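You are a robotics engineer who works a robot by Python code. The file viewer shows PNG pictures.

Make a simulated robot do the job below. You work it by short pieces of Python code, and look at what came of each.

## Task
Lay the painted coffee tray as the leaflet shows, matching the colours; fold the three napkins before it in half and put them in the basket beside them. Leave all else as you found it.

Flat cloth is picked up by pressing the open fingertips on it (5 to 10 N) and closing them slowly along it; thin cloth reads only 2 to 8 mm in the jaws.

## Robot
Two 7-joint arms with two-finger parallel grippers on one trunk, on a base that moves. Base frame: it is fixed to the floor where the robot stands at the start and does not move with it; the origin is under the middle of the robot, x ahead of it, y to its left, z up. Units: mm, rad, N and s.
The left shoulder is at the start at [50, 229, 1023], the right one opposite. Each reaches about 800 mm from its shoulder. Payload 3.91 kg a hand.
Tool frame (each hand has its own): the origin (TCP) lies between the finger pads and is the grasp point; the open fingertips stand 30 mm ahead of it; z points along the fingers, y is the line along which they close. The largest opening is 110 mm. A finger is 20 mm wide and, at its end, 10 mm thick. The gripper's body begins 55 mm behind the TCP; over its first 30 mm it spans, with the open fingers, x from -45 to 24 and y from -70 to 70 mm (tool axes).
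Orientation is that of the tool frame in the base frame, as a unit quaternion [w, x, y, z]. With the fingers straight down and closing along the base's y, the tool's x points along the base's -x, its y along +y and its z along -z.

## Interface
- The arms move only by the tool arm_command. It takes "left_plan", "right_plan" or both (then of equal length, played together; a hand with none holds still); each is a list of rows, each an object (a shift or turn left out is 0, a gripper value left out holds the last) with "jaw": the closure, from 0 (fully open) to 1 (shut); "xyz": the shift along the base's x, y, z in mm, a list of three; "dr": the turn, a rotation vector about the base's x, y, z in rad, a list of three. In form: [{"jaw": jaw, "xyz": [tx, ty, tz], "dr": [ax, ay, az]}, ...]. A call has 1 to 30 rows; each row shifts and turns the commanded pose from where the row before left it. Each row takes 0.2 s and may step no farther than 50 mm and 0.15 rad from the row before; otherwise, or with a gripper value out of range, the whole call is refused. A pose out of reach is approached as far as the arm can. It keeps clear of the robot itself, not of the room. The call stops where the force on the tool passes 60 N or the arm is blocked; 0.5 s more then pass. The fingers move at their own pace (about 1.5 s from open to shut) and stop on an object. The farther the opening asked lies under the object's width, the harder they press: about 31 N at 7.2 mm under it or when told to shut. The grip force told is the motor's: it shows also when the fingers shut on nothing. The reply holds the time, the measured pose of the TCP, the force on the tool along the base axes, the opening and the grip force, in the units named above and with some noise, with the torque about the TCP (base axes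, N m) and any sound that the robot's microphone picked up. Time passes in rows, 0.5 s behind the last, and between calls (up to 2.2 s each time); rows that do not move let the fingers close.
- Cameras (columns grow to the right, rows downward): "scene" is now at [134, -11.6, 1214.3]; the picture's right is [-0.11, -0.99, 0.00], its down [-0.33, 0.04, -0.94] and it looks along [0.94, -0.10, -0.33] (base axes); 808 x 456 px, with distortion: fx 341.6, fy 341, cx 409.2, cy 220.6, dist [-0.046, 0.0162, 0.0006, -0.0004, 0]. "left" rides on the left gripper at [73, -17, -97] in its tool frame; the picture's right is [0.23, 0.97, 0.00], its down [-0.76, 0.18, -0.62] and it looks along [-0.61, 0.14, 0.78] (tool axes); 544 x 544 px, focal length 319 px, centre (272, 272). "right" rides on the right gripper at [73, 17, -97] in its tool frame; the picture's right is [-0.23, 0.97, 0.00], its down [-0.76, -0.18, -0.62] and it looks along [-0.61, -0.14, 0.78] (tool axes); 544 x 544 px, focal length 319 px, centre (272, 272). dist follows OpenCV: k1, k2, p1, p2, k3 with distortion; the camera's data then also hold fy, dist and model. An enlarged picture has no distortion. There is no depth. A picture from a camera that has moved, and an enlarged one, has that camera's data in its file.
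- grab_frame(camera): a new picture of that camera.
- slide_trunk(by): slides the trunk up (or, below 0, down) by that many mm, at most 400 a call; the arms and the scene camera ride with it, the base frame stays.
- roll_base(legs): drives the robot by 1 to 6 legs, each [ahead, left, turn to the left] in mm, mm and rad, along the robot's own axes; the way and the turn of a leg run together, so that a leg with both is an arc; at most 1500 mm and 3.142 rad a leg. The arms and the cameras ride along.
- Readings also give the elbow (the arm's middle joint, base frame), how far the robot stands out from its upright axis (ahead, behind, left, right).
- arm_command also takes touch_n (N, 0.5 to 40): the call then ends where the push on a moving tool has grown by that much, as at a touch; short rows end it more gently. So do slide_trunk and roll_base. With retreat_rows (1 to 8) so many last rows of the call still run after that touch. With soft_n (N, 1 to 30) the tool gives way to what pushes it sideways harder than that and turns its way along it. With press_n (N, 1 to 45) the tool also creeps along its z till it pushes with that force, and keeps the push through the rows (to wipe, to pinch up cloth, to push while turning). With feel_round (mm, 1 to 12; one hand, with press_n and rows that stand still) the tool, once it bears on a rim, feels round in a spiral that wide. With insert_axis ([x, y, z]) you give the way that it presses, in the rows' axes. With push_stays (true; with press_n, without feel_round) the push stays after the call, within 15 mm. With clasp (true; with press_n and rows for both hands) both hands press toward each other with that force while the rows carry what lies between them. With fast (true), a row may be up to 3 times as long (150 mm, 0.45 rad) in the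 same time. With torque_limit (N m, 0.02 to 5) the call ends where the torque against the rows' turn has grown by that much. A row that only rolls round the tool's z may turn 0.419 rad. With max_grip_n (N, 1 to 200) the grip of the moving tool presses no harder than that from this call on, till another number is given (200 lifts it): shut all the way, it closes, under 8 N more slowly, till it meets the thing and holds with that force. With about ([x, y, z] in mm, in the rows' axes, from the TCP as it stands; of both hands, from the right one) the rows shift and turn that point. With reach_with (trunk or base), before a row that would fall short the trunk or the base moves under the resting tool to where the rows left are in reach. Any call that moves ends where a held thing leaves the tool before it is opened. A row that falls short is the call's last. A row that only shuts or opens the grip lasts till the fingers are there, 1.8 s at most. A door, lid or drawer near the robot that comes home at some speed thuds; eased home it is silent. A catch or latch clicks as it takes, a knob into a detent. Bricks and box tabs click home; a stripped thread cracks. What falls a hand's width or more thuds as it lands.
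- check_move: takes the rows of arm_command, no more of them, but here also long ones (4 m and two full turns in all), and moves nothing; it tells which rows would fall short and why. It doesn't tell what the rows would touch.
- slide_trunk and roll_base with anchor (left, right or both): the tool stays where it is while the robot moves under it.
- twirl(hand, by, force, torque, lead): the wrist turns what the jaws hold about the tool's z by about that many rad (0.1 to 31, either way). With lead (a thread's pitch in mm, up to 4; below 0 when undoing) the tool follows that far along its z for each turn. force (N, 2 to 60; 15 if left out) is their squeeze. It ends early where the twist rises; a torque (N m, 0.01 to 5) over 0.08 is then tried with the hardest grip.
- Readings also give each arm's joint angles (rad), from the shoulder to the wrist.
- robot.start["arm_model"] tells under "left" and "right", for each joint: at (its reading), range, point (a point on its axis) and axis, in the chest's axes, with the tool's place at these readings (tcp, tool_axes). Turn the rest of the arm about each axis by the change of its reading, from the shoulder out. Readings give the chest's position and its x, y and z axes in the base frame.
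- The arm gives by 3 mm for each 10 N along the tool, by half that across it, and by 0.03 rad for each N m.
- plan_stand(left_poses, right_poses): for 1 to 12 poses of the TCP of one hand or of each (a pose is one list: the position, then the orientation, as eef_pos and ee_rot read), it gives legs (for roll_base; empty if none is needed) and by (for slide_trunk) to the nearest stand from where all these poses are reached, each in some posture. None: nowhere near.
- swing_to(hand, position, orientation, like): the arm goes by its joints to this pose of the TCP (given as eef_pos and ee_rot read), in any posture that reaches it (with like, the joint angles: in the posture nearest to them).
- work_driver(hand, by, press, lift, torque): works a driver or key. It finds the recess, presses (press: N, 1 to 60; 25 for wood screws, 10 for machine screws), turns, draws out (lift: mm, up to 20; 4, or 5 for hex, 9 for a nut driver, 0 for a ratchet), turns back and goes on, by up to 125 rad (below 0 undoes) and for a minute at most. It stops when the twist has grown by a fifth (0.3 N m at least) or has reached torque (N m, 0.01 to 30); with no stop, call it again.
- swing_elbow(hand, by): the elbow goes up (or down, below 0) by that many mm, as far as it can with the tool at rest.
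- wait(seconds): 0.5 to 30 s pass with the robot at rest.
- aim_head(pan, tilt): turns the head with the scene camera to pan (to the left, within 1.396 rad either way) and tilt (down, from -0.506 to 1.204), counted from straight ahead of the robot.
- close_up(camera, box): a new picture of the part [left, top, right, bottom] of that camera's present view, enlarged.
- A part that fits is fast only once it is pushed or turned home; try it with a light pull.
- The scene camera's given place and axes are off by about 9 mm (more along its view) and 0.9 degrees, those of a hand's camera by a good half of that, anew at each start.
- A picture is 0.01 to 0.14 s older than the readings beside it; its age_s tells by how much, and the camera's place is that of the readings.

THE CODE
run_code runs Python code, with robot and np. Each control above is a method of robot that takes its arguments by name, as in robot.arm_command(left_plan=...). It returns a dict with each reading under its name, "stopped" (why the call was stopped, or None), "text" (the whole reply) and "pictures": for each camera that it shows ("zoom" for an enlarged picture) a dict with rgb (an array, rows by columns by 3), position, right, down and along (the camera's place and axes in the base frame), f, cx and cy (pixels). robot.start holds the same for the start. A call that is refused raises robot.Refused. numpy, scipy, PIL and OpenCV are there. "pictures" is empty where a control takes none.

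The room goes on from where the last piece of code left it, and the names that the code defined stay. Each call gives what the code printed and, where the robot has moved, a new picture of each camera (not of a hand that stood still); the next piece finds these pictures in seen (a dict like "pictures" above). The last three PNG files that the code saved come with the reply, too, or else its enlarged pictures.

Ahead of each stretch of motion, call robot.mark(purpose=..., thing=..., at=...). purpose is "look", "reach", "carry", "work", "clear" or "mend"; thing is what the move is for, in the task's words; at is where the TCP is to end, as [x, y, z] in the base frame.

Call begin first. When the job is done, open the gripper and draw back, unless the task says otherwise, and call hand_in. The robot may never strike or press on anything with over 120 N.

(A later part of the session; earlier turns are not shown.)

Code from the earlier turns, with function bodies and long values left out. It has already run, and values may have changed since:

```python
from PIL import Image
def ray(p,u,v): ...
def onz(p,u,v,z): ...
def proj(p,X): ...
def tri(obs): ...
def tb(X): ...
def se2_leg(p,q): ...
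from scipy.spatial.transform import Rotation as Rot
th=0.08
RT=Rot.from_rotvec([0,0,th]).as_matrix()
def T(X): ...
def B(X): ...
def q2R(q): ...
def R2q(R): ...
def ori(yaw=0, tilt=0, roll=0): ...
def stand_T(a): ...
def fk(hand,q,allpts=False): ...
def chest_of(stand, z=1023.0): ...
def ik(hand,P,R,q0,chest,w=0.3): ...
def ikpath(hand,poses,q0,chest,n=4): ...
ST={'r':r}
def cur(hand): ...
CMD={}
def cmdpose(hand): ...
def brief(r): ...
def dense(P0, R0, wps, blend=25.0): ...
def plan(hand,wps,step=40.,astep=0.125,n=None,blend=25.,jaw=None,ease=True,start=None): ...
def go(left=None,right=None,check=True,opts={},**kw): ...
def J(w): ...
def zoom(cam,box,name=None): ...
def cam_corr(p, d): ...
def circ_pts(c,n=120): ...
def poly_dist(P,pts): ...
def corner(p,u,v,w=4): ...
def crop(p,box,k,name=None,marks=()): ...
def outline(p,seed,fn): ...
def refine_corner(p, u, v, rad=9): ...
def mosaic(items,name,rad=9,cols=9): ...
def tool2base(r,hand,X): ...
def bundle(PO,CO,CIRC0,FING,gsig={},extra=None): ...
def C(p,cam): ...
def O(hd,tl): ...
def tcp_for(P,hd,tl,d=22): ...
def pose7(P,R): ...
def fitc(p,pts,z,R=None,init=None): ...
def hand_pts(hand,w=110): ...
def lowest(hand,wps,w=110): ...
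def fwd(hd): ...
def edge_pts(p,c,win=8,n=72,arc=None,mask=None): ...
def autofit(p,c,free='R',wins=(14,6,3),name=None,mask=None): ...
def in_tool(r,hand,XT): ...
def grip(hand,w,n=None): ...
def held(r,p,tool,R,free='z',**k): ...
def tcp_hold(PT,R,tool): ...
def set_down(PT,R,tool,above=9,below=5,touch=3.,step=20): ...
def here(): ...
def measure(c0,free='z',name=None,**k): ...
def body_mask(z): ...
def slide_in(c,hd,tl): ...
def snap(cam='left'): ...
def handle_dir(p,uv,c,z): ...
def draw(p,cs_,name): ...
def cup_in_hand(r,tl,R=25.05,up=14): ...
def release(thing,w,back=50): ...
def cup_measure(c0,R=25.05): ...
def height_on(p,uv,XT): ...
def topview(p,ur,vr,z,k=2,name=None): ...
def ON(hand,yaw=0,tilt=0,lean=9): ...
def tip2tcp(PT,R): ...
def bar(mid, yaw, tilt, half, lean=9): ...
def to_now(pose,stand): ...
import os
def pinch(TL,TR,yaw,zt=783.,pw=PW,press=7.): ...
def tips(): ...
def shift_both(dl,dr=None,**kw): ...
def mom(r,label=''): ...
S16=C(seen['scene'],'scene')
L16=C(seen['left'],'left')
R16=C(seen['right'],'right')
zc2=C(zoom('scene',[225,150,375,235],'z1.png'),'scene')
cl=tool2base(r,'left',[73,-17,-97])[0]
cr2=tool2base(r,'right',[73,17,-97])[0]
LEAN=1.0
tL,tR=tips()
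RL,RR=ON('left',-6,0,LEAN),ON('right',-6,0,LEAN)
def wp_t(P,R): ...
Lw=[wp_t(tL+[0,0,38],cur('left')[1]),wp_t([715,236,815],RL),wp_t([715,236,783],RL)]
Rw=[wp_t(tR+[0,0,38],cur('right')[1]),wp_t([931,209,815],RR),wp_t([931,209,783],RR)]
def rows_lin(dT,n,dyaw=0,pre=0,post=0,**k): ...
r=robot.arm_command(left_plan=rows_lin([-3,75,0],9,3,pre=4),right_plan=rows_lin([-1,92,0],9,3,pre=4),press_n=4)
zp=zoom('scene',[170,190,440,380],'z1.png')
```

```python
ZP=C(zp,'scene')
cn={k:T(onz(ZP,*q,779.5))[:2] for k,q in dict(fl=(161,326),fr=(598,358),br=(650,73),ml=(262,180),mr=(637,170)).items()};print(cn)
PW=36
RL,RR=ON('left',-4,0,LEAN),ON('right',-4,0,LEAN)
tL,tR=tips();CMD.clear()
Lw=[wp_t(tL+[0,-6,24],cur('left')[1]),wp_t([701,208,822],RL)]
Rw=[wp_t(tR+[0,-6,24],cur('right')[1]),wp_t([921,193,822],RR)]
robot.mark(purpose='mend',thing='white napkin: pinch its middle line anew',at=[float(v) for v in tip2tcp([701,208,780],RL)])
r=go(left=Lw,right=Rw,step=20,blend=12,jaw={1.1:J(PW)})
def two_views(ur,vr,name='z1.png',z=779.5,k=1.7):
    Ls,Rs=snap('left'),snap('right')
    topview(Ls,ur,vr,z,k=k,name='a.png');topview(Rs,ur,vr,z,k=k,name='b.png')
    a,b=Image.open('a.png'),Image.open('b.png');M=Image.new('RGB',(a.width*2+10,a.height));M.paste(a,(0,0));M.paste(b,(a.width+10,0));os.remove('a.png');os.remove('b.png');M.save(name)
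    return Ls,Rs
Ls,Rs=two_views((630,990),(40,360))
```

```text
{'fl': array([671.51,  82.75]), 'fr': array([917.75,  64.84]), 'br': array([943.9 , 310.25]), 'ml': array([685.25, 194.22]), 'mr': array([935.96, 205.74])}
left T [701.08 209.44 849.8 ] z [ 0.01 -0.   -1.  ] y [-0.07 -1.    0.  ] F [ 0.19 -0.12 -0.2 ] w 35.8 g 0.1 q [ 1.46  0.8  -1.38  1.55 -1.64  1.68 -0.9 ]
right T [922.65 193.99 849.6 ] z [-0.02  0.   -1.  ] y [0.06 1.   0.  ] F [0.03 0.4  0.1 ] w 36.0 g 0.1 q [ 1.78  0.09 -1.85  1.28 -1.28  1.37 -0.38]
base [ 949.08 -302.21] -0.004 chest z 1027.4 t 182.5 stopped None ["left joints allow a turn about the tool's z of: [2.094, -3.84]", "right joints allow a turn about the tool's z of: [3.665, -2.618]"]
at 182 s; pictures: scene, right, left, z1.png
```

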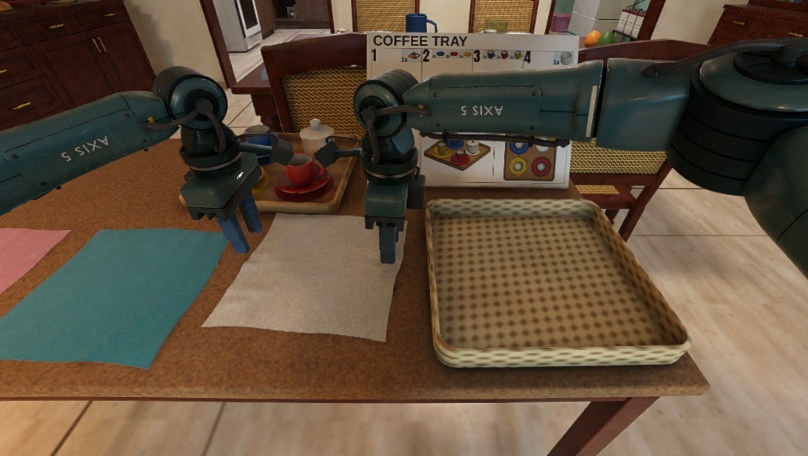

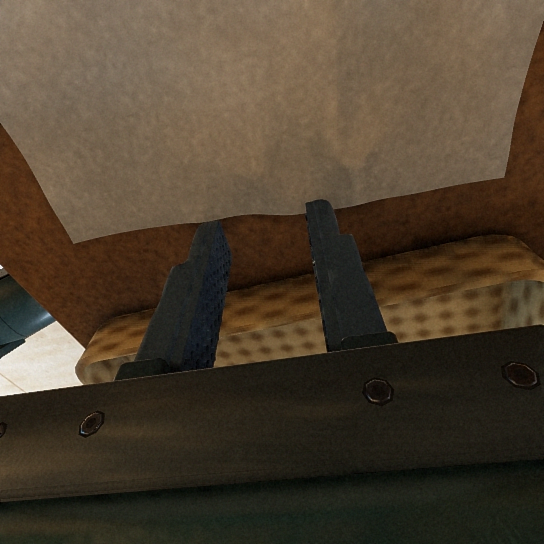

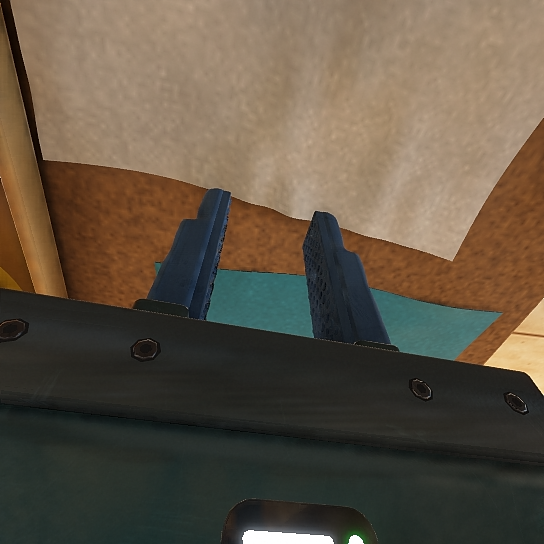

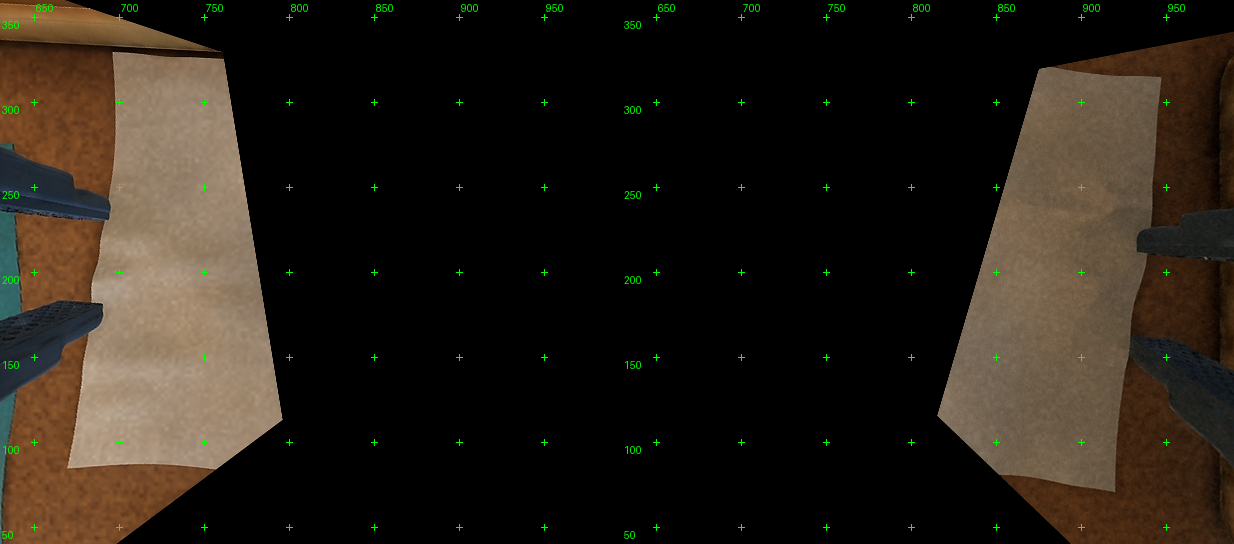

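```python
CMD.clear()
M_air={h:np.array(r[h+'_moment'])@RT for h in ('left','right')};F_air={h:np.array(r[h+'_force'])@RT for h in ('left','right')}
RL,RR=ON('left',-4.2,0,LEAN),ON('right',-4.2,0,LEAN)
r=go(left=[wp_t([704,207.7,800],RL),wp_t([704,207.7,782],RL)],right=[wp_t([917,192,800],RR),wp_t([917,192,782],RR)],step=14,blend=6)
M_air={h:np.array(r[h+'_moment'])@RT for h in ('left','right')};F_air={h:np.array(r[h+'_force'])@RT for h in ('left','right')}
def cop(r):
    out={}
    for h in ('left','right'):
        M=np.array(r[h+'_moment'])@RT-M_air[h];F=np.array(r[h+'_force'])@RT-F_air[h]
        # contact lies 30 mm under the TCP: Mu = dv*Fz + 30*Fv ; Mv = -30*Fu - du*Fz
        dv=(M[0]*1000-30*F[1])/F[2]; du=-(M[1]*1000+30*F[0])/F[2]; out[h]=(round(du,1),round(dv,1)); print(h,'M',M,'F',F,'cop du,dv',out[h])
    return out
still=lambda n:[{'xyz':[0,0,0]} for i in range(n)]
r=robot.arm_command(left_plan=still(7),right_plan=still(7),press_n=9); brief(r); cop(r)
```

```text
left T [703.53 207.44 811.6 ] z [ 0.02 -0.   -1.  ] y [-0.07 -1.    0.  ] F [ 0.09 -0.11  0.3 ] w 35.8 g 0.1 q [ 1.4   0.81 -1.4   1.56 -1.67  1.6  -0.9 ]
right T [917.2  192.32 810.9 ] z [-0.02 -0.   -1.  ] y [ 0.08  1.   -0.  ] F [-0.09  0.11  0.2 ] w 36.0 g 0.1 q [ 1.72  0.07 -1.89  1.26 -1.32  1.31 -0.35]
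base [ 949.08 -302.21] -0.004 chest z 1027.4 t 184.0 stopped None ["left joints allow a turn about the tool's z of: [2.094, -3.84]", "right joints allow a turn about the tool's z of: [3.491, -2.618]"]
left T [703.24 207.56 808.6 ] z [ 0.02 -0.   -1.  ] y [-0.07 -1.    0.  ] F [-0.31 -0.08  9.7 ] w 35.8 g 0.1 q [ 1.39  0.8  -1.4   1.55 -1.68  1.59 -0.9 ]
right T [917.09 192.23 809.5 ] z [-0.02  0.01 -1.  ] y [0.08 1.   0.01] F [ 0.43 -0.94  7.6 ] w 35.8 g 0.0 q [ 1.72  0.06 -1.89  1.27 -1.33  1.3  -0.35]
base [ 949.08 -302.21] -0.004 chest z 1027.7 t 185.6 stopped None ['left_mean force: [-0.18, 0.13, 7.05]', 'right_mean force: [0.64, -0.98, 7.58]', "left joints allow a turn about the tool's z of: [2.094, -3.84]", "right joints allow a turn about the tool's z of: [3.491, -2.618]"]
left M [-0.23  0.11 -0.02] F [-0.4   0.03  9.4 ] cop du,dv (np.float64(-10.3), np.float64(-24.8))
right M [ 0.11 -0.08 -0.01] F [ 0.52 -1.04  7.4 ] cop du,dv (np.float64(8.6), np.float64(19.6))
at 186 s; pictures: scene, right, left
```

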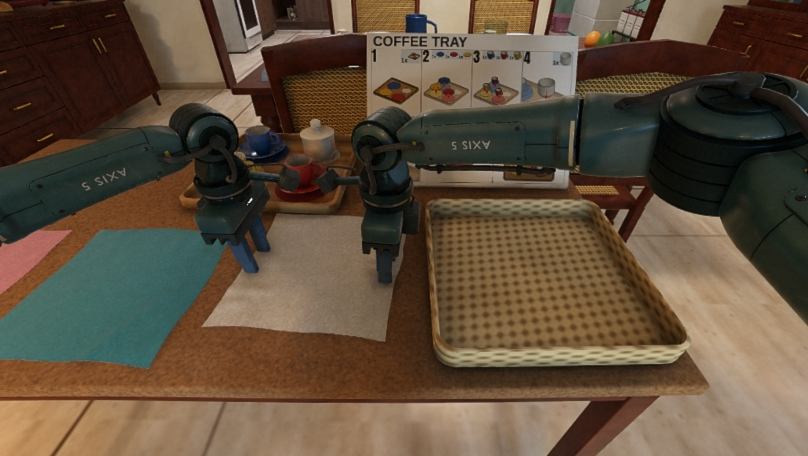

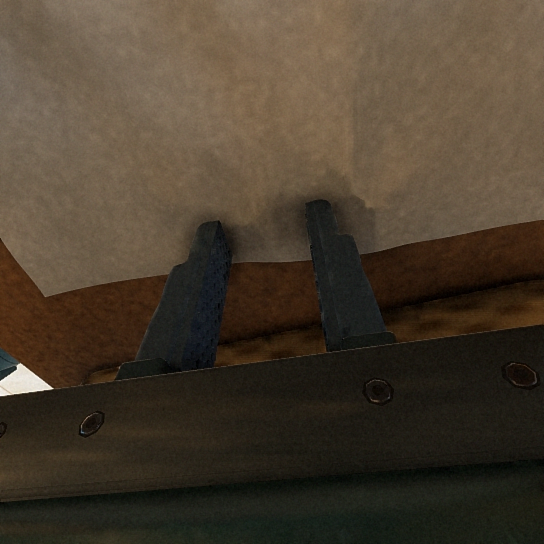

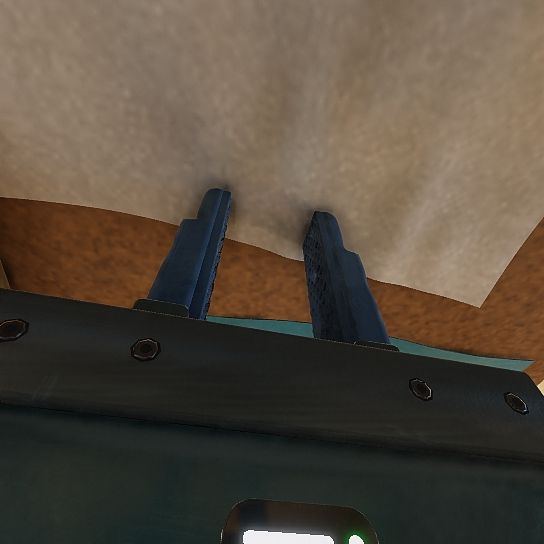

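```python
TILT={'left':0.,'right':0.}
def tilt_rows(hand,a,n=2,post=4):
    ax=RT@np.array([1.,0,0]); out=[]
    for i in range(n):
        dr=ax*a/n; sh=np.cross(dr,[0,0,30.])
        out.append({'xyz':[float(x) for x in sh],'dr':[float(x) for x in dr]})
    TILT[hand]+=a
    return out+still(post)
def tilt_now(h): 
    y=(RT.T@cur(h)[1])[:,1]; return round(float(y[2]*np.sign(y[1])),4)
print(tilt_now('left'),tilt_now('right'))
r=robot.arm_command(left_plan=tilt_rows('left',-0.016),right_plan=tilt_rows('right',0.008),press_n=9); ST['r']=r; cop(r)
print(tilt_now('left'),tilt_now('right'),tips())
```

```text
-0.0001 0.006
left M [-0.22  0.11 -0.03] F [-0.45 -0.57 10.5 ] cop du,dv (np.float64(-9.0), np.float64(-19.5))
right M [ 0.04 -0.09  0.02] F [ 0.37 -0.43  7.6 ] cop du,dv (np.float64(10.9), np.float64(7.3))
-0.0061 0.012 [array([703.84, 207.54, 778.51]), array([916.6 , 192.32, 779.41])]
at 187 s; pictures: scene
```

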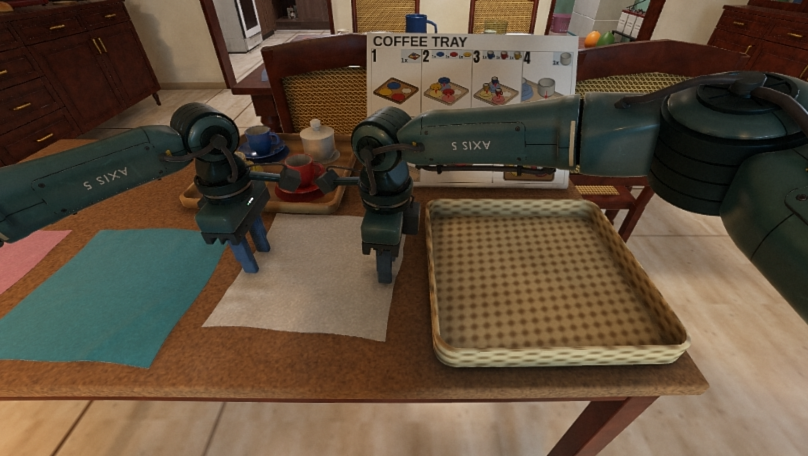

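```python
r=robot.arm_command(left_plan=tilt_rows('left',-0.012),right_plan=tilt_rows('right',0.004),press_n=9); ST['r']=r; cop(r)
print(tilt_now('left'),tilt_now('right'),tips())
```

```text
left M [ 0.04  0.07 -0.01] F [-0.3  -1.28  8.5 ] cop du,dv (np.float64(-6.9), np.float64(8.7))
right M [-0.07 -0.08  0.03] F [0.91 0.13 8.8 ] cop du,dv (np.float64(6.5), np.float64(-8.0))
-0.0121 0.014 [array([703.88, 207.56, 778.51]), array([916.61, 192.38, 779.41])]
at 189 s; pictures: scene
```

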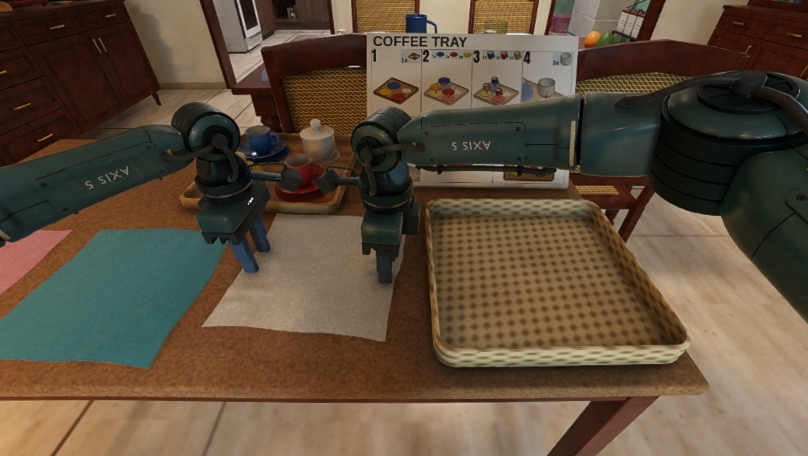

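```python
robot.mark(purpose='work',thing='white napkin: pinch the middle line',at=[float(v) for v in cur('left')[0]])
rows=still(1)+[{'xyz':[0,0,0],'jaw':J(w)} for w in (31,26,21,16)]
r=robot.arm_command(left_plan=rows,right_plan=rows,press_n=9); brief(r); cop(r)
zp=zoom('scene',[170,190,440,380],'z2.png')
_=topview(C(zp,'scene'),(630,990),(40,360),779.5,k=2,name='z1.png')
```

```text
left T [703.55 210.25 808.8 ] z [ 0.02 -0.01 -1.  ] y [-0.08 -1.    0.01] F [ 0.46 -0.54  2.2 ] w 15.0 g 0.7 q [ 1.39  0.79 -1.4   1.53 -1.67  1.6  -0.91]
right T [916.46 191.77 809.5 ] z [-0.02  0.02 -1.  ] y [0.08 1.   0.02] F [ 0.43 -0.94  2.5 ] w 14.5 g 0.2 q [ 1.72  0.06 -1.89  1.28 -1.33  1.3  -0.34]
base [ 949.08 -302.31] -0.004 chest z 1027.5 t 190.8 stopped stopped in row 5 (left hand): the held thing left the tool; the commanded pose is now the measured one ['left_mean force: [-0.07, 2.0, 8.72]', 'right_mean force: [0.77, -0.88, 9.13]', "left joints allow a turn about the tool's z of: [2.094, -3.84]", "right joints allow a turn about the tool's z of: [3.665, -2.618]", 'stopped in row 5 (left hand): the held thing left the tool; the commanded pose is now the measured one']
left M [-0.09  0.03  0.  ] F [ 0.37 -0.43  1.9 ] cop du,dv (np.float64(-20.1), np.float64(-39.6))
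right M [-0.05 -0.01 -0.01] F [ 0.52 -1.04  2.3 ] cop du,dv (np.float64(-4.2), np.float64(-8.4))
at 191 s; pictures: scene, right, left, z2.png, z1.png
```

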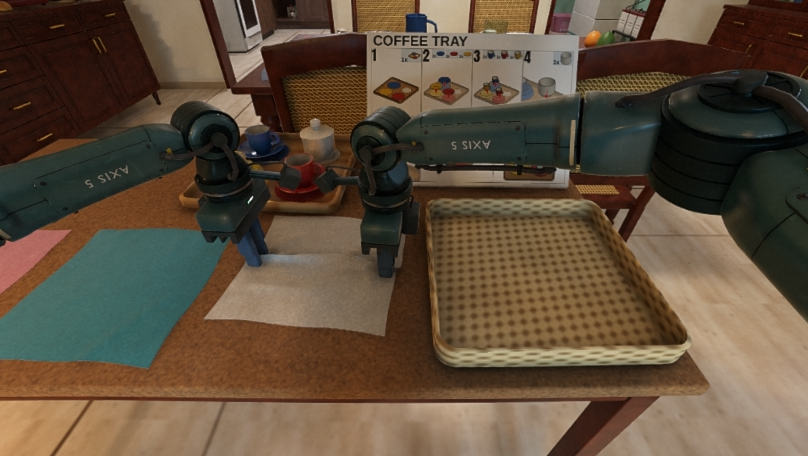

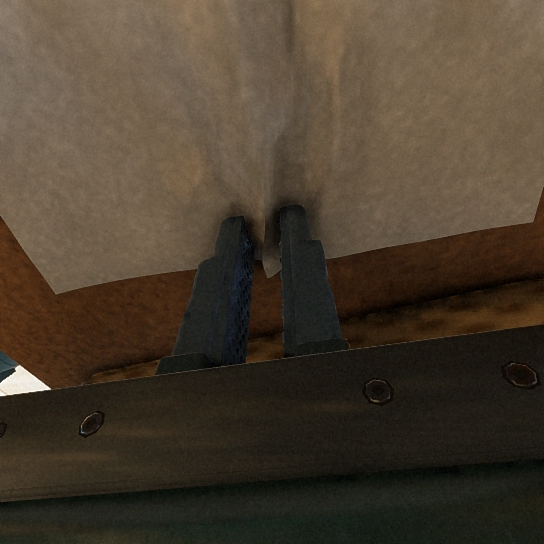

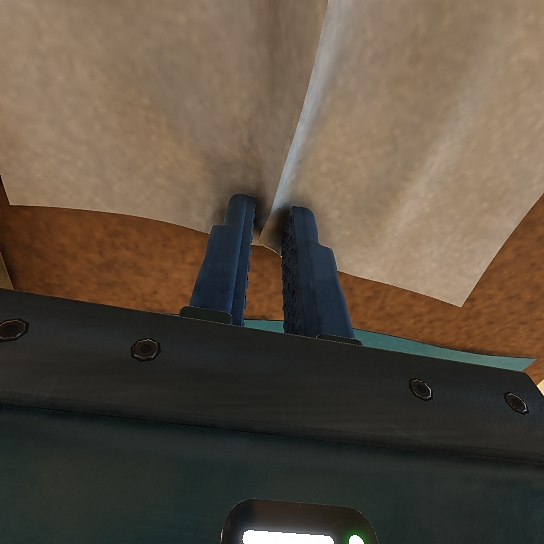

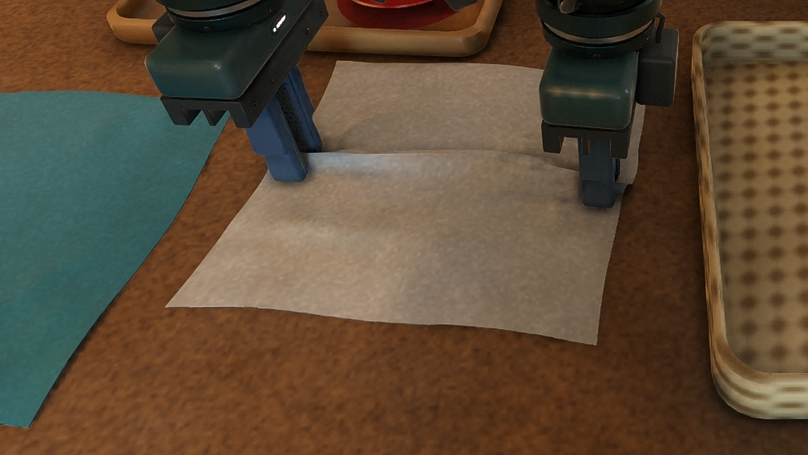

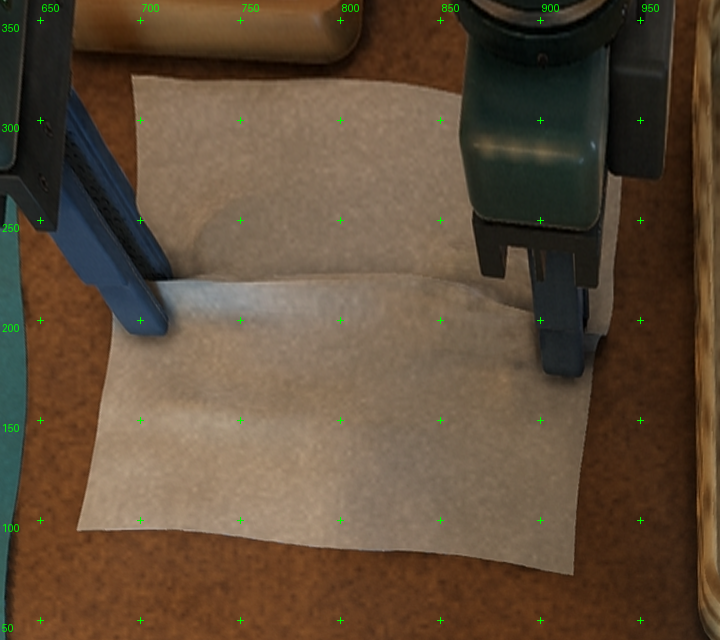

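```python
Ls,Rs=C(seen['left'],'left'),C(seen['right'],'right'); tL,tR=tips()
print('L',T(onz(Ls,462,307,779.5))[1]-tL[1],T(onz(Ls,10,205,779.5))[1]-tL[1],'R',T(onz(Rs,56,294,779.5))[1]-tR[1],T(onz(Rs,534,222,779.5))[1]-tR[1])
rows=still(4)+[{'xyz':[0,0,0],'jaw':J(w)} for w in (8,0)]+still(2)
r=robot.arm_command(left_plan=rows,right_plan=rows,press_n=7); brief(r); CMD.clear()
```

```text
L -113.26542294343118 111.83101581868021 R -113.86267669968767 112.63921858632207
left T [704.08 209.3  808.5 ] z [ 0.02 -0.01 -1.  ] y [-0.07 -1.    0.01] F [ 0.03 -0.91  7.4 ] w 2.0 g 25.6 q [ 1.39  0.79 -1.4   1.53 -1.67  1.6  -0.91]
right T [915.97 190.71 809.3 ] z [-0.02  0.02 -1.  ] y [0.08 1.   0.02] F [ 0.3  -1.23  5.7 ] w 2.0 g 21.2 q [ 1.72  0.07 -1.89  1.28 -1.34  1.29 -0.33]
base [ 949.08 -302.21] -0.004 chest z 1027.8 t 194.3 stopped None ['left_mean force: [-0.02, -0.68, 6.64]', 'right_mean force: [0.51, -1.39, 6.62]', "left joints allow a turn about the tool's z of: [2.094, -3.84]", "right joints allow a turn about the tool's z of: [3.665, -2.618]"]
at 194 s; pictures: scene, right, left
```

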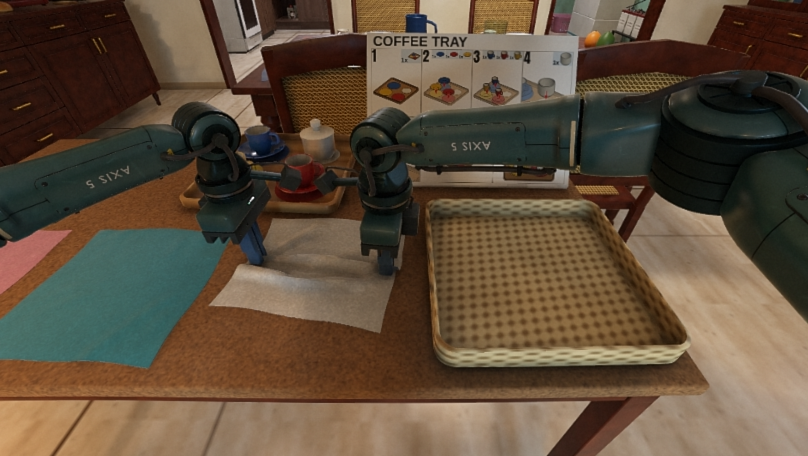

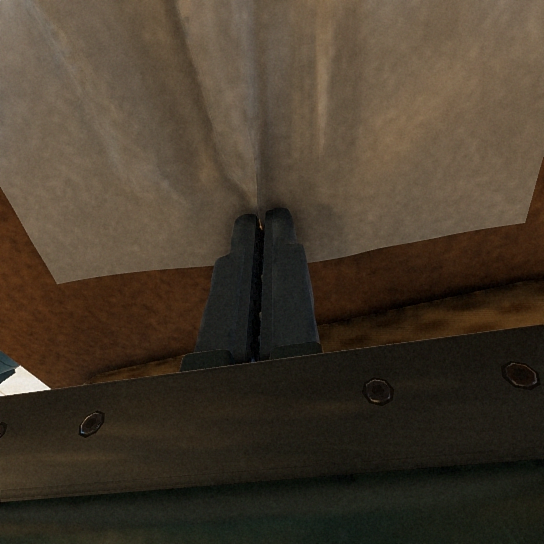

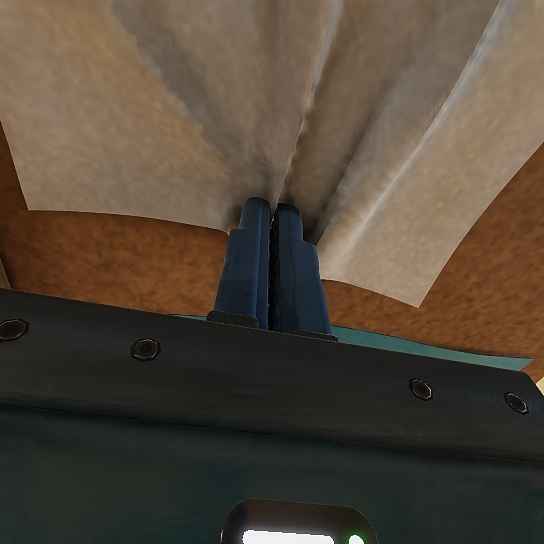

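```python
robot.mark(purpose='work',thing='white napkin: fold in half',at=[float(v) for v in cur('left')[0]+[0,0,150]])
r=shift_both([0,0,62],step=12)
```

```text
left T [703.64 210.04 867.1 ] z [ 0.02 -0.02 -1.  ] y [-0.07 -1.    0.01] F [ 0.32  0.18 -0.4 ] w 2.0 g 25.8 q [ 1.49  0.79 -1.35  1.53 -1.61  1.72 -0.9 ]
right T [916.54 191.57 868.4 ] z [-0.02  0.02 -1.  ] y [0.08 1.   0.02] F [-0.4   0.03  0.1 ] w 2.0 g 20.9 q [ 1.81  0.08 -1.83  1.28 -1.28  1.39 -0.34]
base [ 949.08 -302.21] -0.004 chest z 1027.6 t 196.1 stopped None ["left joints allow a turn about the tool's z of: [2.094, -3.84]", "right joints allow a turn about the tool's z of: [3.491, -2.618]"]
at 196 s; pictures: scene, right, left
```

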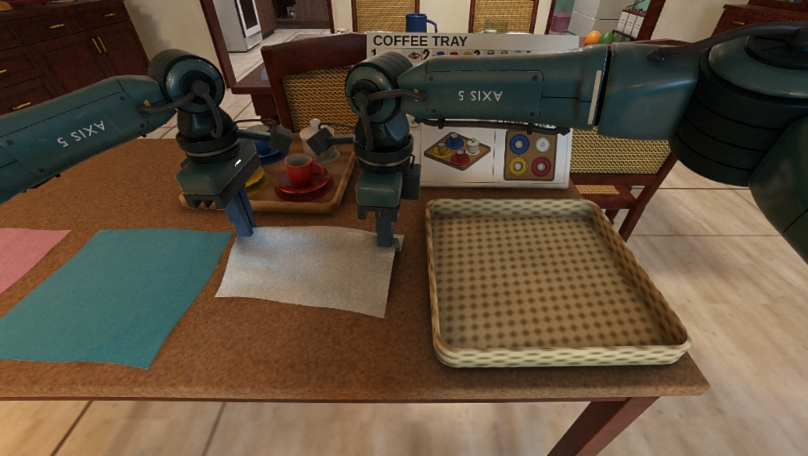

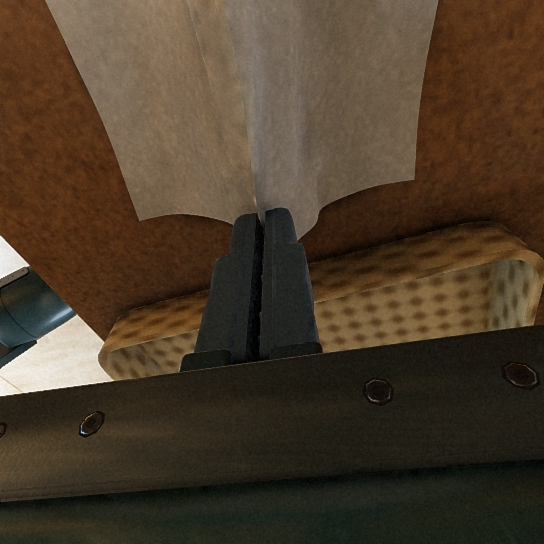

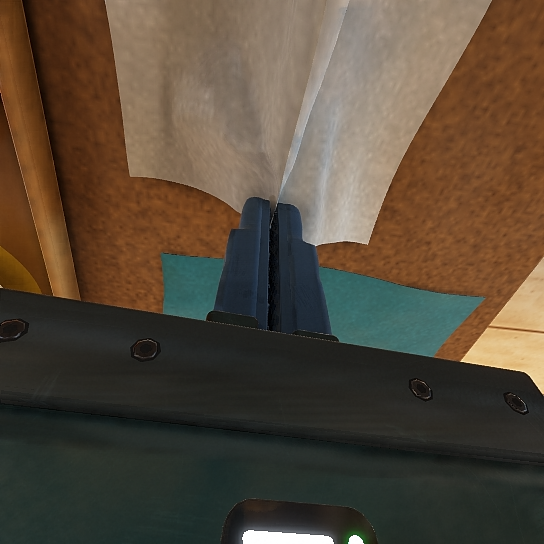

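```python
def halves(qL,qR):
    Ls,Rs=snap('left'),snap('right'); tL,tR=tips(); print(tL,tR)
    for nm,p,t_,qs in (('L',Ls,tL,qL),('R',Rs,tR,qR)):
        for q in qs:
            X=T(onz(p,*q,779.5)); print(nm,X,'dv',round(X[1]-t_[1],1),'straight',round(float(np.hypot(X[1]-t_[1],X[2]-t_[2])),1))
halves([(368,244),(129,177)],[(139,221),(414,180)])
```

```text
[704.26 209.57 837.11] [915.93 192.16 838.41]
L [666.04 134.57 779.5 ] dv -75.0 straight 94.6
L [690.01 291.81 779.5 ] dv 82.2 straight 100.4
R [915.57 106.74 779.5 ] dv -85.4 straight 103.8
R [941.29 275.47 779.5 ] dv 83.3 straight 102.0
at 196 s; pictures: none, as the robot has not moved
```

```python
def Rm(yaw,tilt): return RT@Rot.from_euler('ZX',[yaw,tilt],degrees=True).as_matrix()
BAR={}
def bar_set(tilt=0.):
    CMD.clear(); tL,tR=tips(); mid=(tL+tR)/2; yaw=np.degrees(np.arctan2(*(tR-tL)[[1,0]]))
    P,R_=B(mid),Rm(yaw,tilt); BAR.update(pose=(P,R_))
    for h in ('left','right'):
        p,Q=cur(h); BAR[h]=(R_.T@(p-P),R_.T@Q)
    print('bar',mid,round(yaw,1),'length',round(float(np.linalg.norm(tR-tL)),1)); return mid,yaw
def go2(wps,check=True,opts={},jaw=None,**kw):
    rows,end=plan('left',[(B(m),Rm(y,t)) for m,y,t in wps],start=BAR['pose'],**kw)
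    P,R_=BAR['pose']; out={'left':[],'right':[]}
    for row in rows:
        Pn=P+row['xyz']; Rn=Rot.from_rotvec(row['dr']).as_matrix()@R_
        for h in out:
            out[h].append({'xyz':[float(x) for x in (Pn+Rn@BAR[h][0])-(P+R_@BAR[h][0])],'dr':row['dr']})
        P,R_=Pn,Rn
    c=robot.check_move(left_plan=out['left'],right_plan=out['right'])
    if check=='only' or 'every row is in reach' not in c['text']:
        print(len(rows),c['text'])
        if check=='only': return
        raise Exception('reach')
    r=robot.arm_command(left_plan=out['left'],right_plan=out['right'],**opts); BAR['pose']=(P,R_); CMD.clear(); brief(r); return r
mid,yaw=bar_set()
W=[(mid+[0,0,112],yaw,4),([1000,225,952],-2,14),([1138,290,945],0,22)]
robot.mark(purpose='carry',thing='white napkin, folded, to the basket',at=[float(v) for v in B([1032,170,820])])
r=go2(W,step=22,blend=30)
```

```text
bar [810.09 200.87 837.76] -4.7 length 212.4
left T [1031.72  279.34  972.  ] z [ 0.02  0.36 -0.93] y [ 0.   -0.93 -0.36] F [ 0.2  -0.02  0.3 ] w 2.0 g 25.8 q [ 1.77 -0.14 -1.46  0.88 -1.78  1.55 -0.56]
right T [1244.76  278.82  972.4 ] z [-0.02  0.39 -0.92] y [-0.    0.92  0.39] F [ 0.84 -0.77 -0.9 ] w 2.0 g 20.7 q [ 1.99  0.85 -1.81  1.47 -1.52  1.33 -0.97]
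base [ 949.08 -302.21] -0.004 chest z 1027.8 t 201.1 stopped None ["left joints allow a turn about the tool's z of: [2.443, -3.665]", "right joints allow a turn about the tool's z of: [4.014, -1.92]"]
at 201 s; pictures: scene, right, left
```

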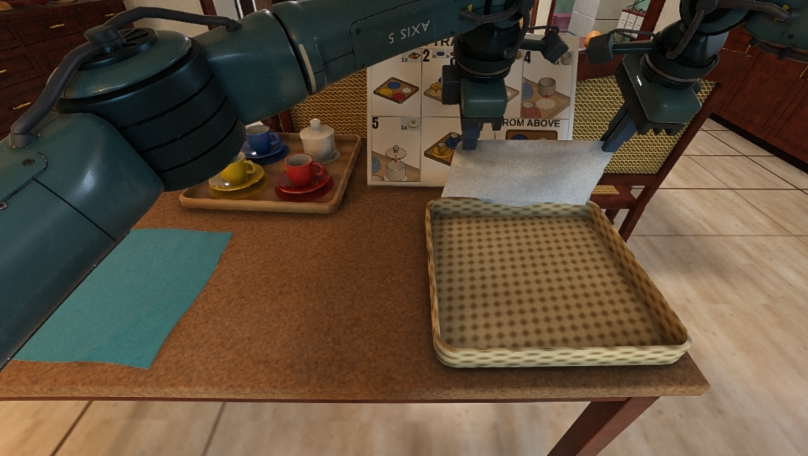

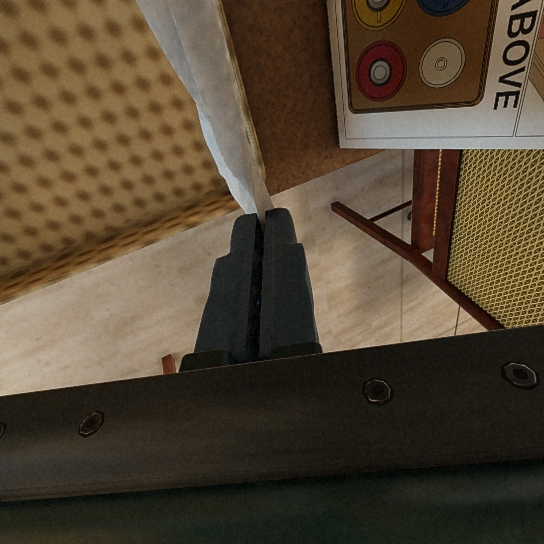

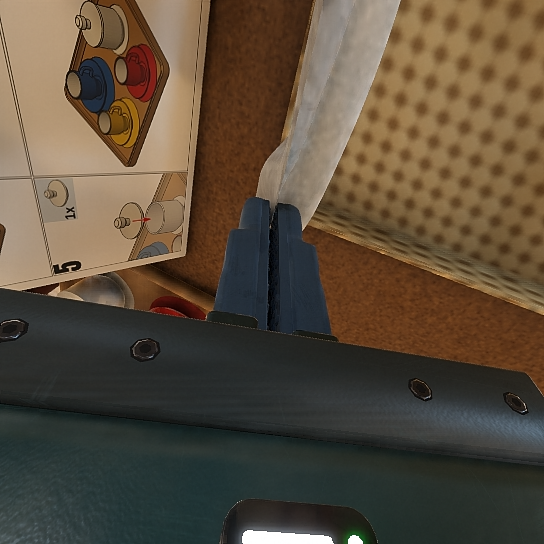

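```python
zn=C(zoom('scene',[415,120,645,240],'z1.png'),'scene')
zl1=C(zoom('left',[200,0,440,240],'z2.png'),'left');zr1=C(zoom('right',[90,0,330,240],'z3.png'),'right')
def onv(p,u,v,vv):
    o,d=ray(p,u,v);o=T(o);d=d@RT;return o+d*(vv-o[1])/d[1]
Sx=C(seen['scene'],'scene')
for vv in (280,295): print([onv(Sx,*q,vv) for q in [(442,195),(510,205),(585,203)]])
```

```text
[array([999.39, 280.  , 857.81]), array([1113.23,  280.  ,  838.81]), array([1237.58,  280.  ,  844.31])]
[array([1001.12,  295.  ,  847.34]), array([1118.74,  295.  ,  827.7 ]), array([1247.21,  295.  ,  833.38])]
at 202 s; pictures: z1.png, z2.png, z3.png
```

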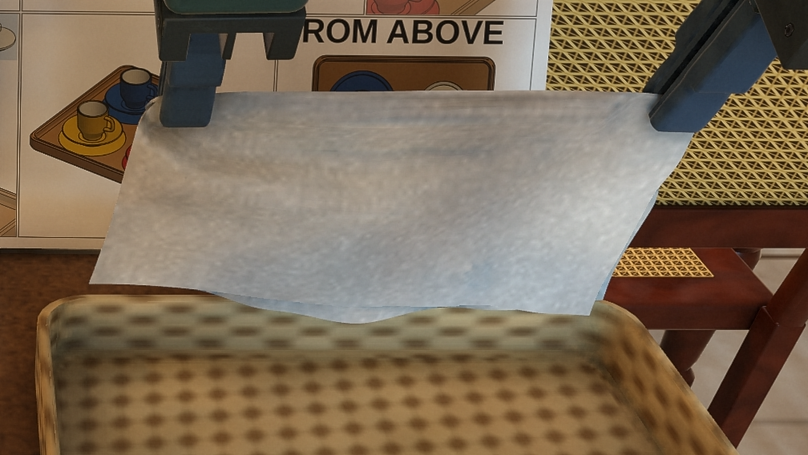

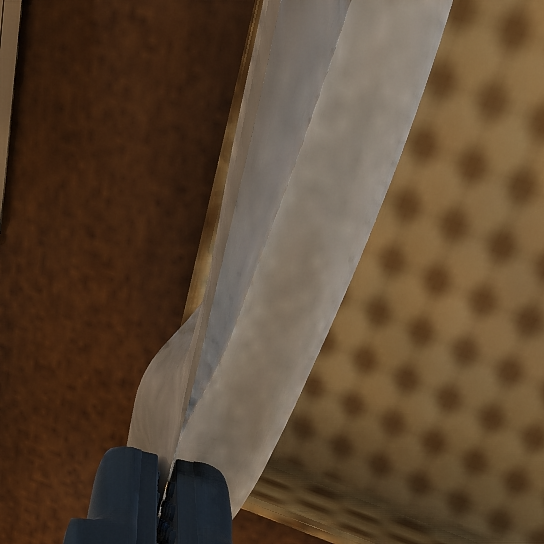

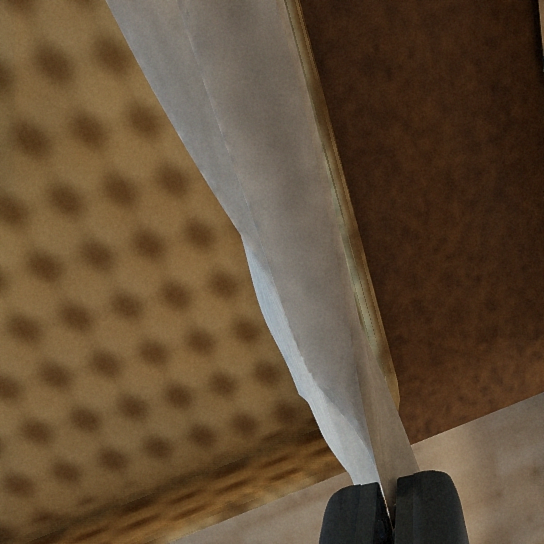

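```python
W=[([1140,308,914],0,22),([1140,280,889],0,24),([1140,228,840],0,26),([1140,176,799],0,28)]
r=go2(W,step=12,blend=12)
zn=C(zoom('scene',[415,180,700,375],'z1.png'),'scene')
```

```text
left T [1033.29  162.54  824.3 ] z [ 0.03  0.46 -0.89] y [ 0.01 -0.89 -0.46] F [2.21 0.02 0.4 ] w 2.0 g 25.8 q [ 1.57  0.04 -1.67  1.61 -2.06  1.46  0.06]
right T [1246.78  161.28  824.6 ] z [-0.03  0.48 -0.88] y [-0.    0.88  0.48] F [-0.27 -0.88 -0.9 ] w 2.0 g 21.0 q [ 1.85  1.22 -2.01  2.11 -2.    1.05 -0.56]
base [ 949.08 -302.21] -0.004 chest z 1027.1 t 206.2 stopped None ["left joints allow a turn about the tool's z of: [3.142, -3.491]", "right joints allow a turn about the tool's z of: [3.491, -2.443]"]
at 206 s; pictures: scene, right, left, z1.png
```

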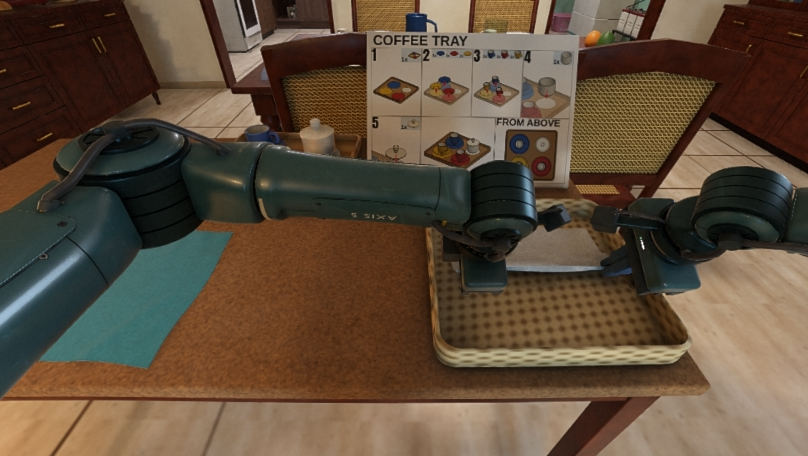

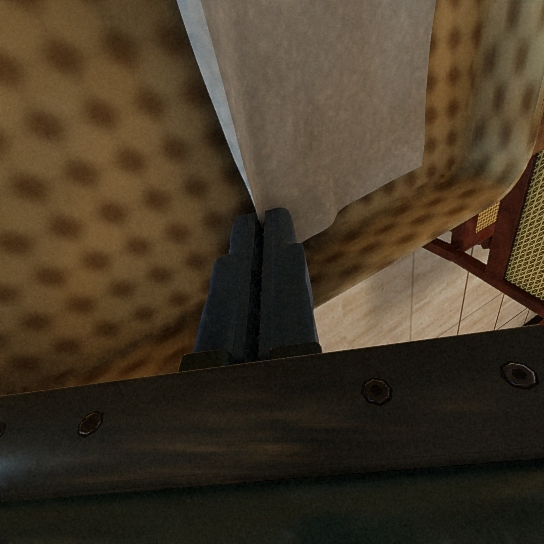

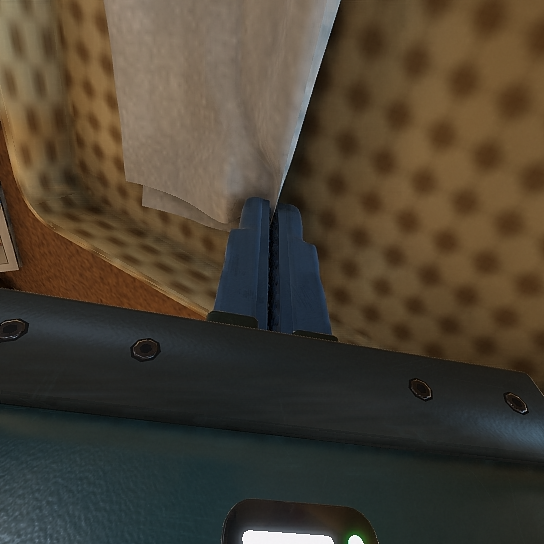

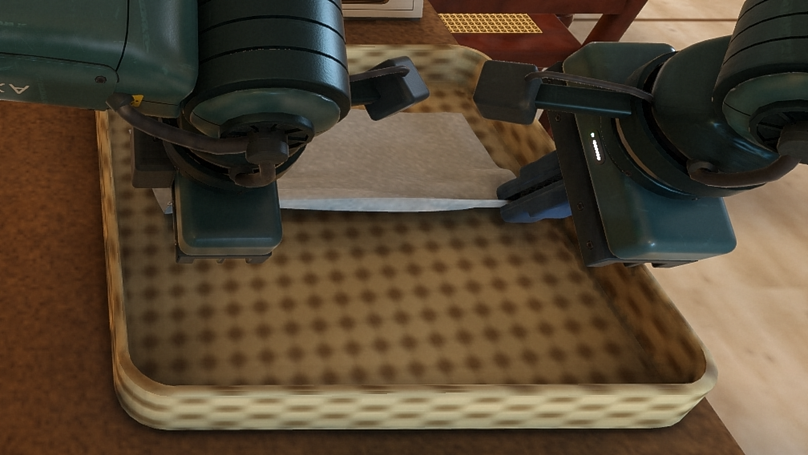

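```python
robot.mark(purpose='clear',thing='white napkin',at=[float(v) for v in B([1034,120,900])])
r=robot.arm_command(left_plan=[{'jaw':J(18)}],right_plan=[{'jaw':J(18)}]); brief(r)
r=go2([([1140,158,806],0,28),([1140,125,875],0,10)],step=14,blend=10)
zn=C(zoom('scene',[415,180,700,375],'z1.png'),'scene')
```

```text
left T [1033.1   162.66  824.2 ] z [ 0.03  0.46 -0.89] y [ 0.01 -0.89 -0.46] F [0.61 0.15 0.3 ] w 18.0 g 0.1 q [ 1.57  0.04 -1.67  1.61 -2.06  1.46  0.06]
right T [1247.14  162.05  824.6 ] z [-0.02  0.48 -0.88] y [-0.    0.88  0.48] F [ 1.51 -1.22 -0.8 ] w 18.0 g 0.1 q [ 1.85  1.22 -2.01  2.11 -2.    1.05 -0.56]
base [ 949.08 -302.21] -0.004 chest z 1027.1 t 206.8 stopped None ['left_mean force: [1.26, 0.2, 0.33]', 'right_mean force: [0.82, -0.92, -0.82]', "left joints allow a turn about the tool's z of: [3.142, -3.491]", "right joints allow a turn about the tool's z of: [3.491, -2.443]"]
left T [1033.4  120.1  903.9] z [ 0.03  0.16 -0.99] y [ 0.   -0.99 -0.16] F [ 0.18 -0.32 -0.1 ] w 18.0 g 0.1 q [ 1.64  0.03 -1.45  1.54 -1.66  1.66 -0.06]
right T [1246.07  119.9   904.7 ] z [-0.02  0.19 -0.98] y [-0.    0.98  0.19] F [ 0.47 -0.34 -0.2 ] w 18.0 g 0.1 q [ 2.04  1.18 -1.91  2.05 -1.5   1.45 -0.73]
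base [ 949.08 -302.21] -0.004 chest z 1027.5 t 209.0 stopped None ["left joints allow a turn about the tool's z of: [2.793, -3.142]", "right joints allow a turn about the tool's z of: [3.665, -2.269]"]
at 209 s; pictures: scene, right, left, z1.png
```

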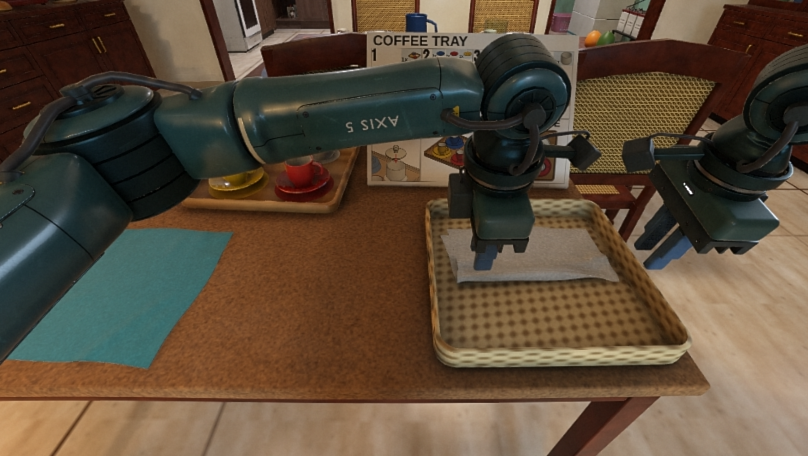

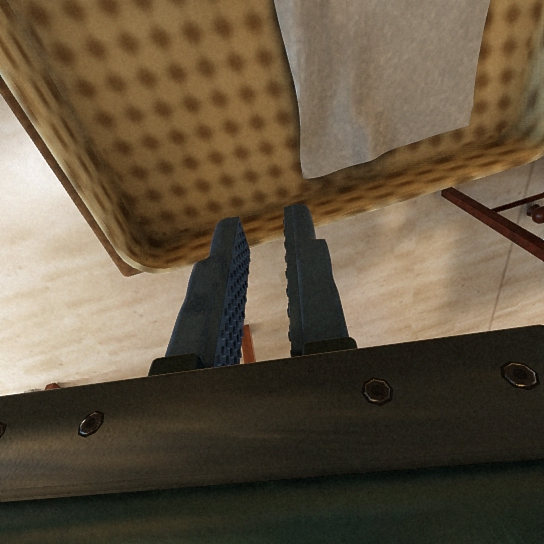

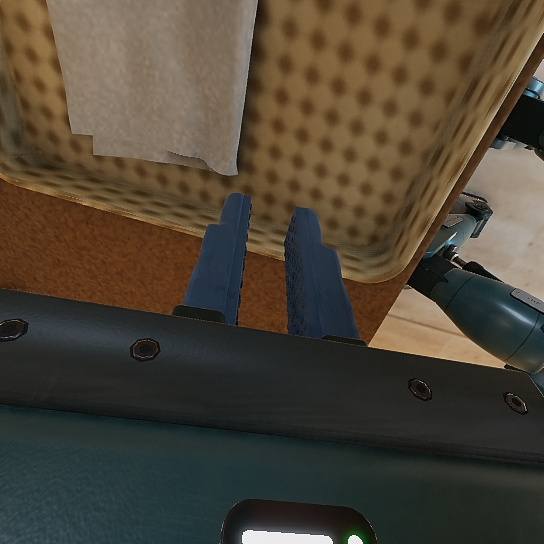

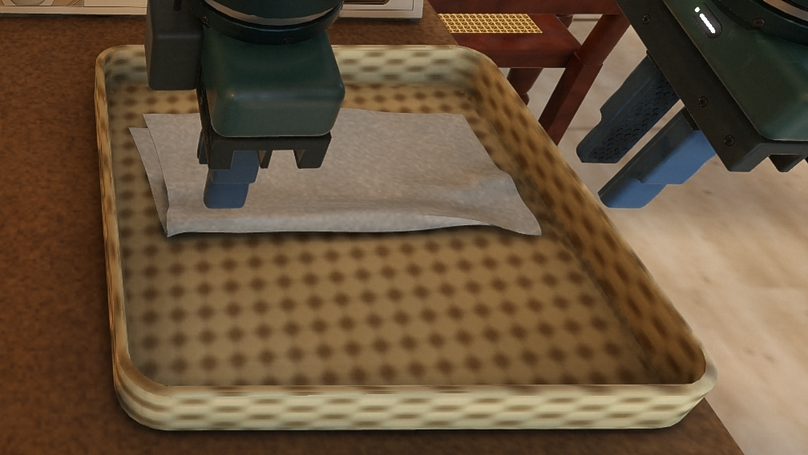

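```python
def ONL(hand,yaw): return ON(hand,yaw,np.degrees({'left':-0.0115,'right':0.0135}[hand]),LEAN)
def to_pre(mid,yaw,dbase,half=109):
    CMD.clear(); e=np.array([np.cos(np.radians(yaw)),np.sin(np.radians(yaw)),0]); m=np.array(mid,float)-[dbase,0,0]
    return go(left=[wp_t(m-e*half,ONL('left',yaw))],right=[wp_t(m+e*half,ONL('right',yaw))],step=36,jaw=J(PW))
def drive_to(u,v=-302):
    x,y,hd_=ST['r']['robot x, y, heading']; tgt=B([u,v,0])
    r=robot.roll_base(legs=[se2_leg([x,y,hd_],[tgt[0],tgt[1],np.pi/2+th])]); CMD.clear(); brief(r); return r
robot.mark(purpose='reach',thing='teal napkin',at=[float(v) for v in B([403,154,810])])
r=to_pre([511,153,840],-1,650-949)
r=drive_to(650)
Ls,Rs=two_views((340,700),(0,320))
```

```text
left T [699.69 155.78 869.9 ] z [ 0.01 -0.01 -1.  ] y [-0.02 -1.    0.01] F [0.21 0.08 0.2 ] w 36.0 g 0.0 q [ 1.52  0.93 -1.4   1.79 -1.56  1.7  -0.72]
right T [919.59 150.79 869.8 ] z [-0.02  0.01 -1.  ] y [0.02 1.   0.01] F [ 0.3  -0.02  0.1 ] w 36.0 g 0.1 q [ 1.83  0.14 -1.8   1.48 -1.3   1.39 -0.27]
base [ 949.18 -302.22] -0.004 chest z 1027.6 t 211.6 stopped None ["left joints allow a turn about the tool's z of: [2.269, -3.665]", "right joints allow a turn about the tool's z of: [3.665, -2.618]"]
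left T [399.47 157.58 869.9 ] z [ 0.01 -0.01 -1.  ] y [-0.02 -1.    0.01] F [0.  0.  0.1] w 36.0 g 0.1 q [ 1.52  0.93 -1.4   1.79 -1.56  1.7  -0.72]
right T [619.31 151.79 870.  ] z [-0.02  0.01 -1.  ] y [0.02 1.   0.01] F [-0.09  0.11  0.  ] w 36.0 g 0.1 q [ 1.83  0.14 -1.8   1.48 -1.3   1.39 -0.27]
base [ 646.71 -299.74] -0.006 chest z 1027.7 t 214.8 stopped None []
at 215 s; pictures: scene, right, left, z1.png
```

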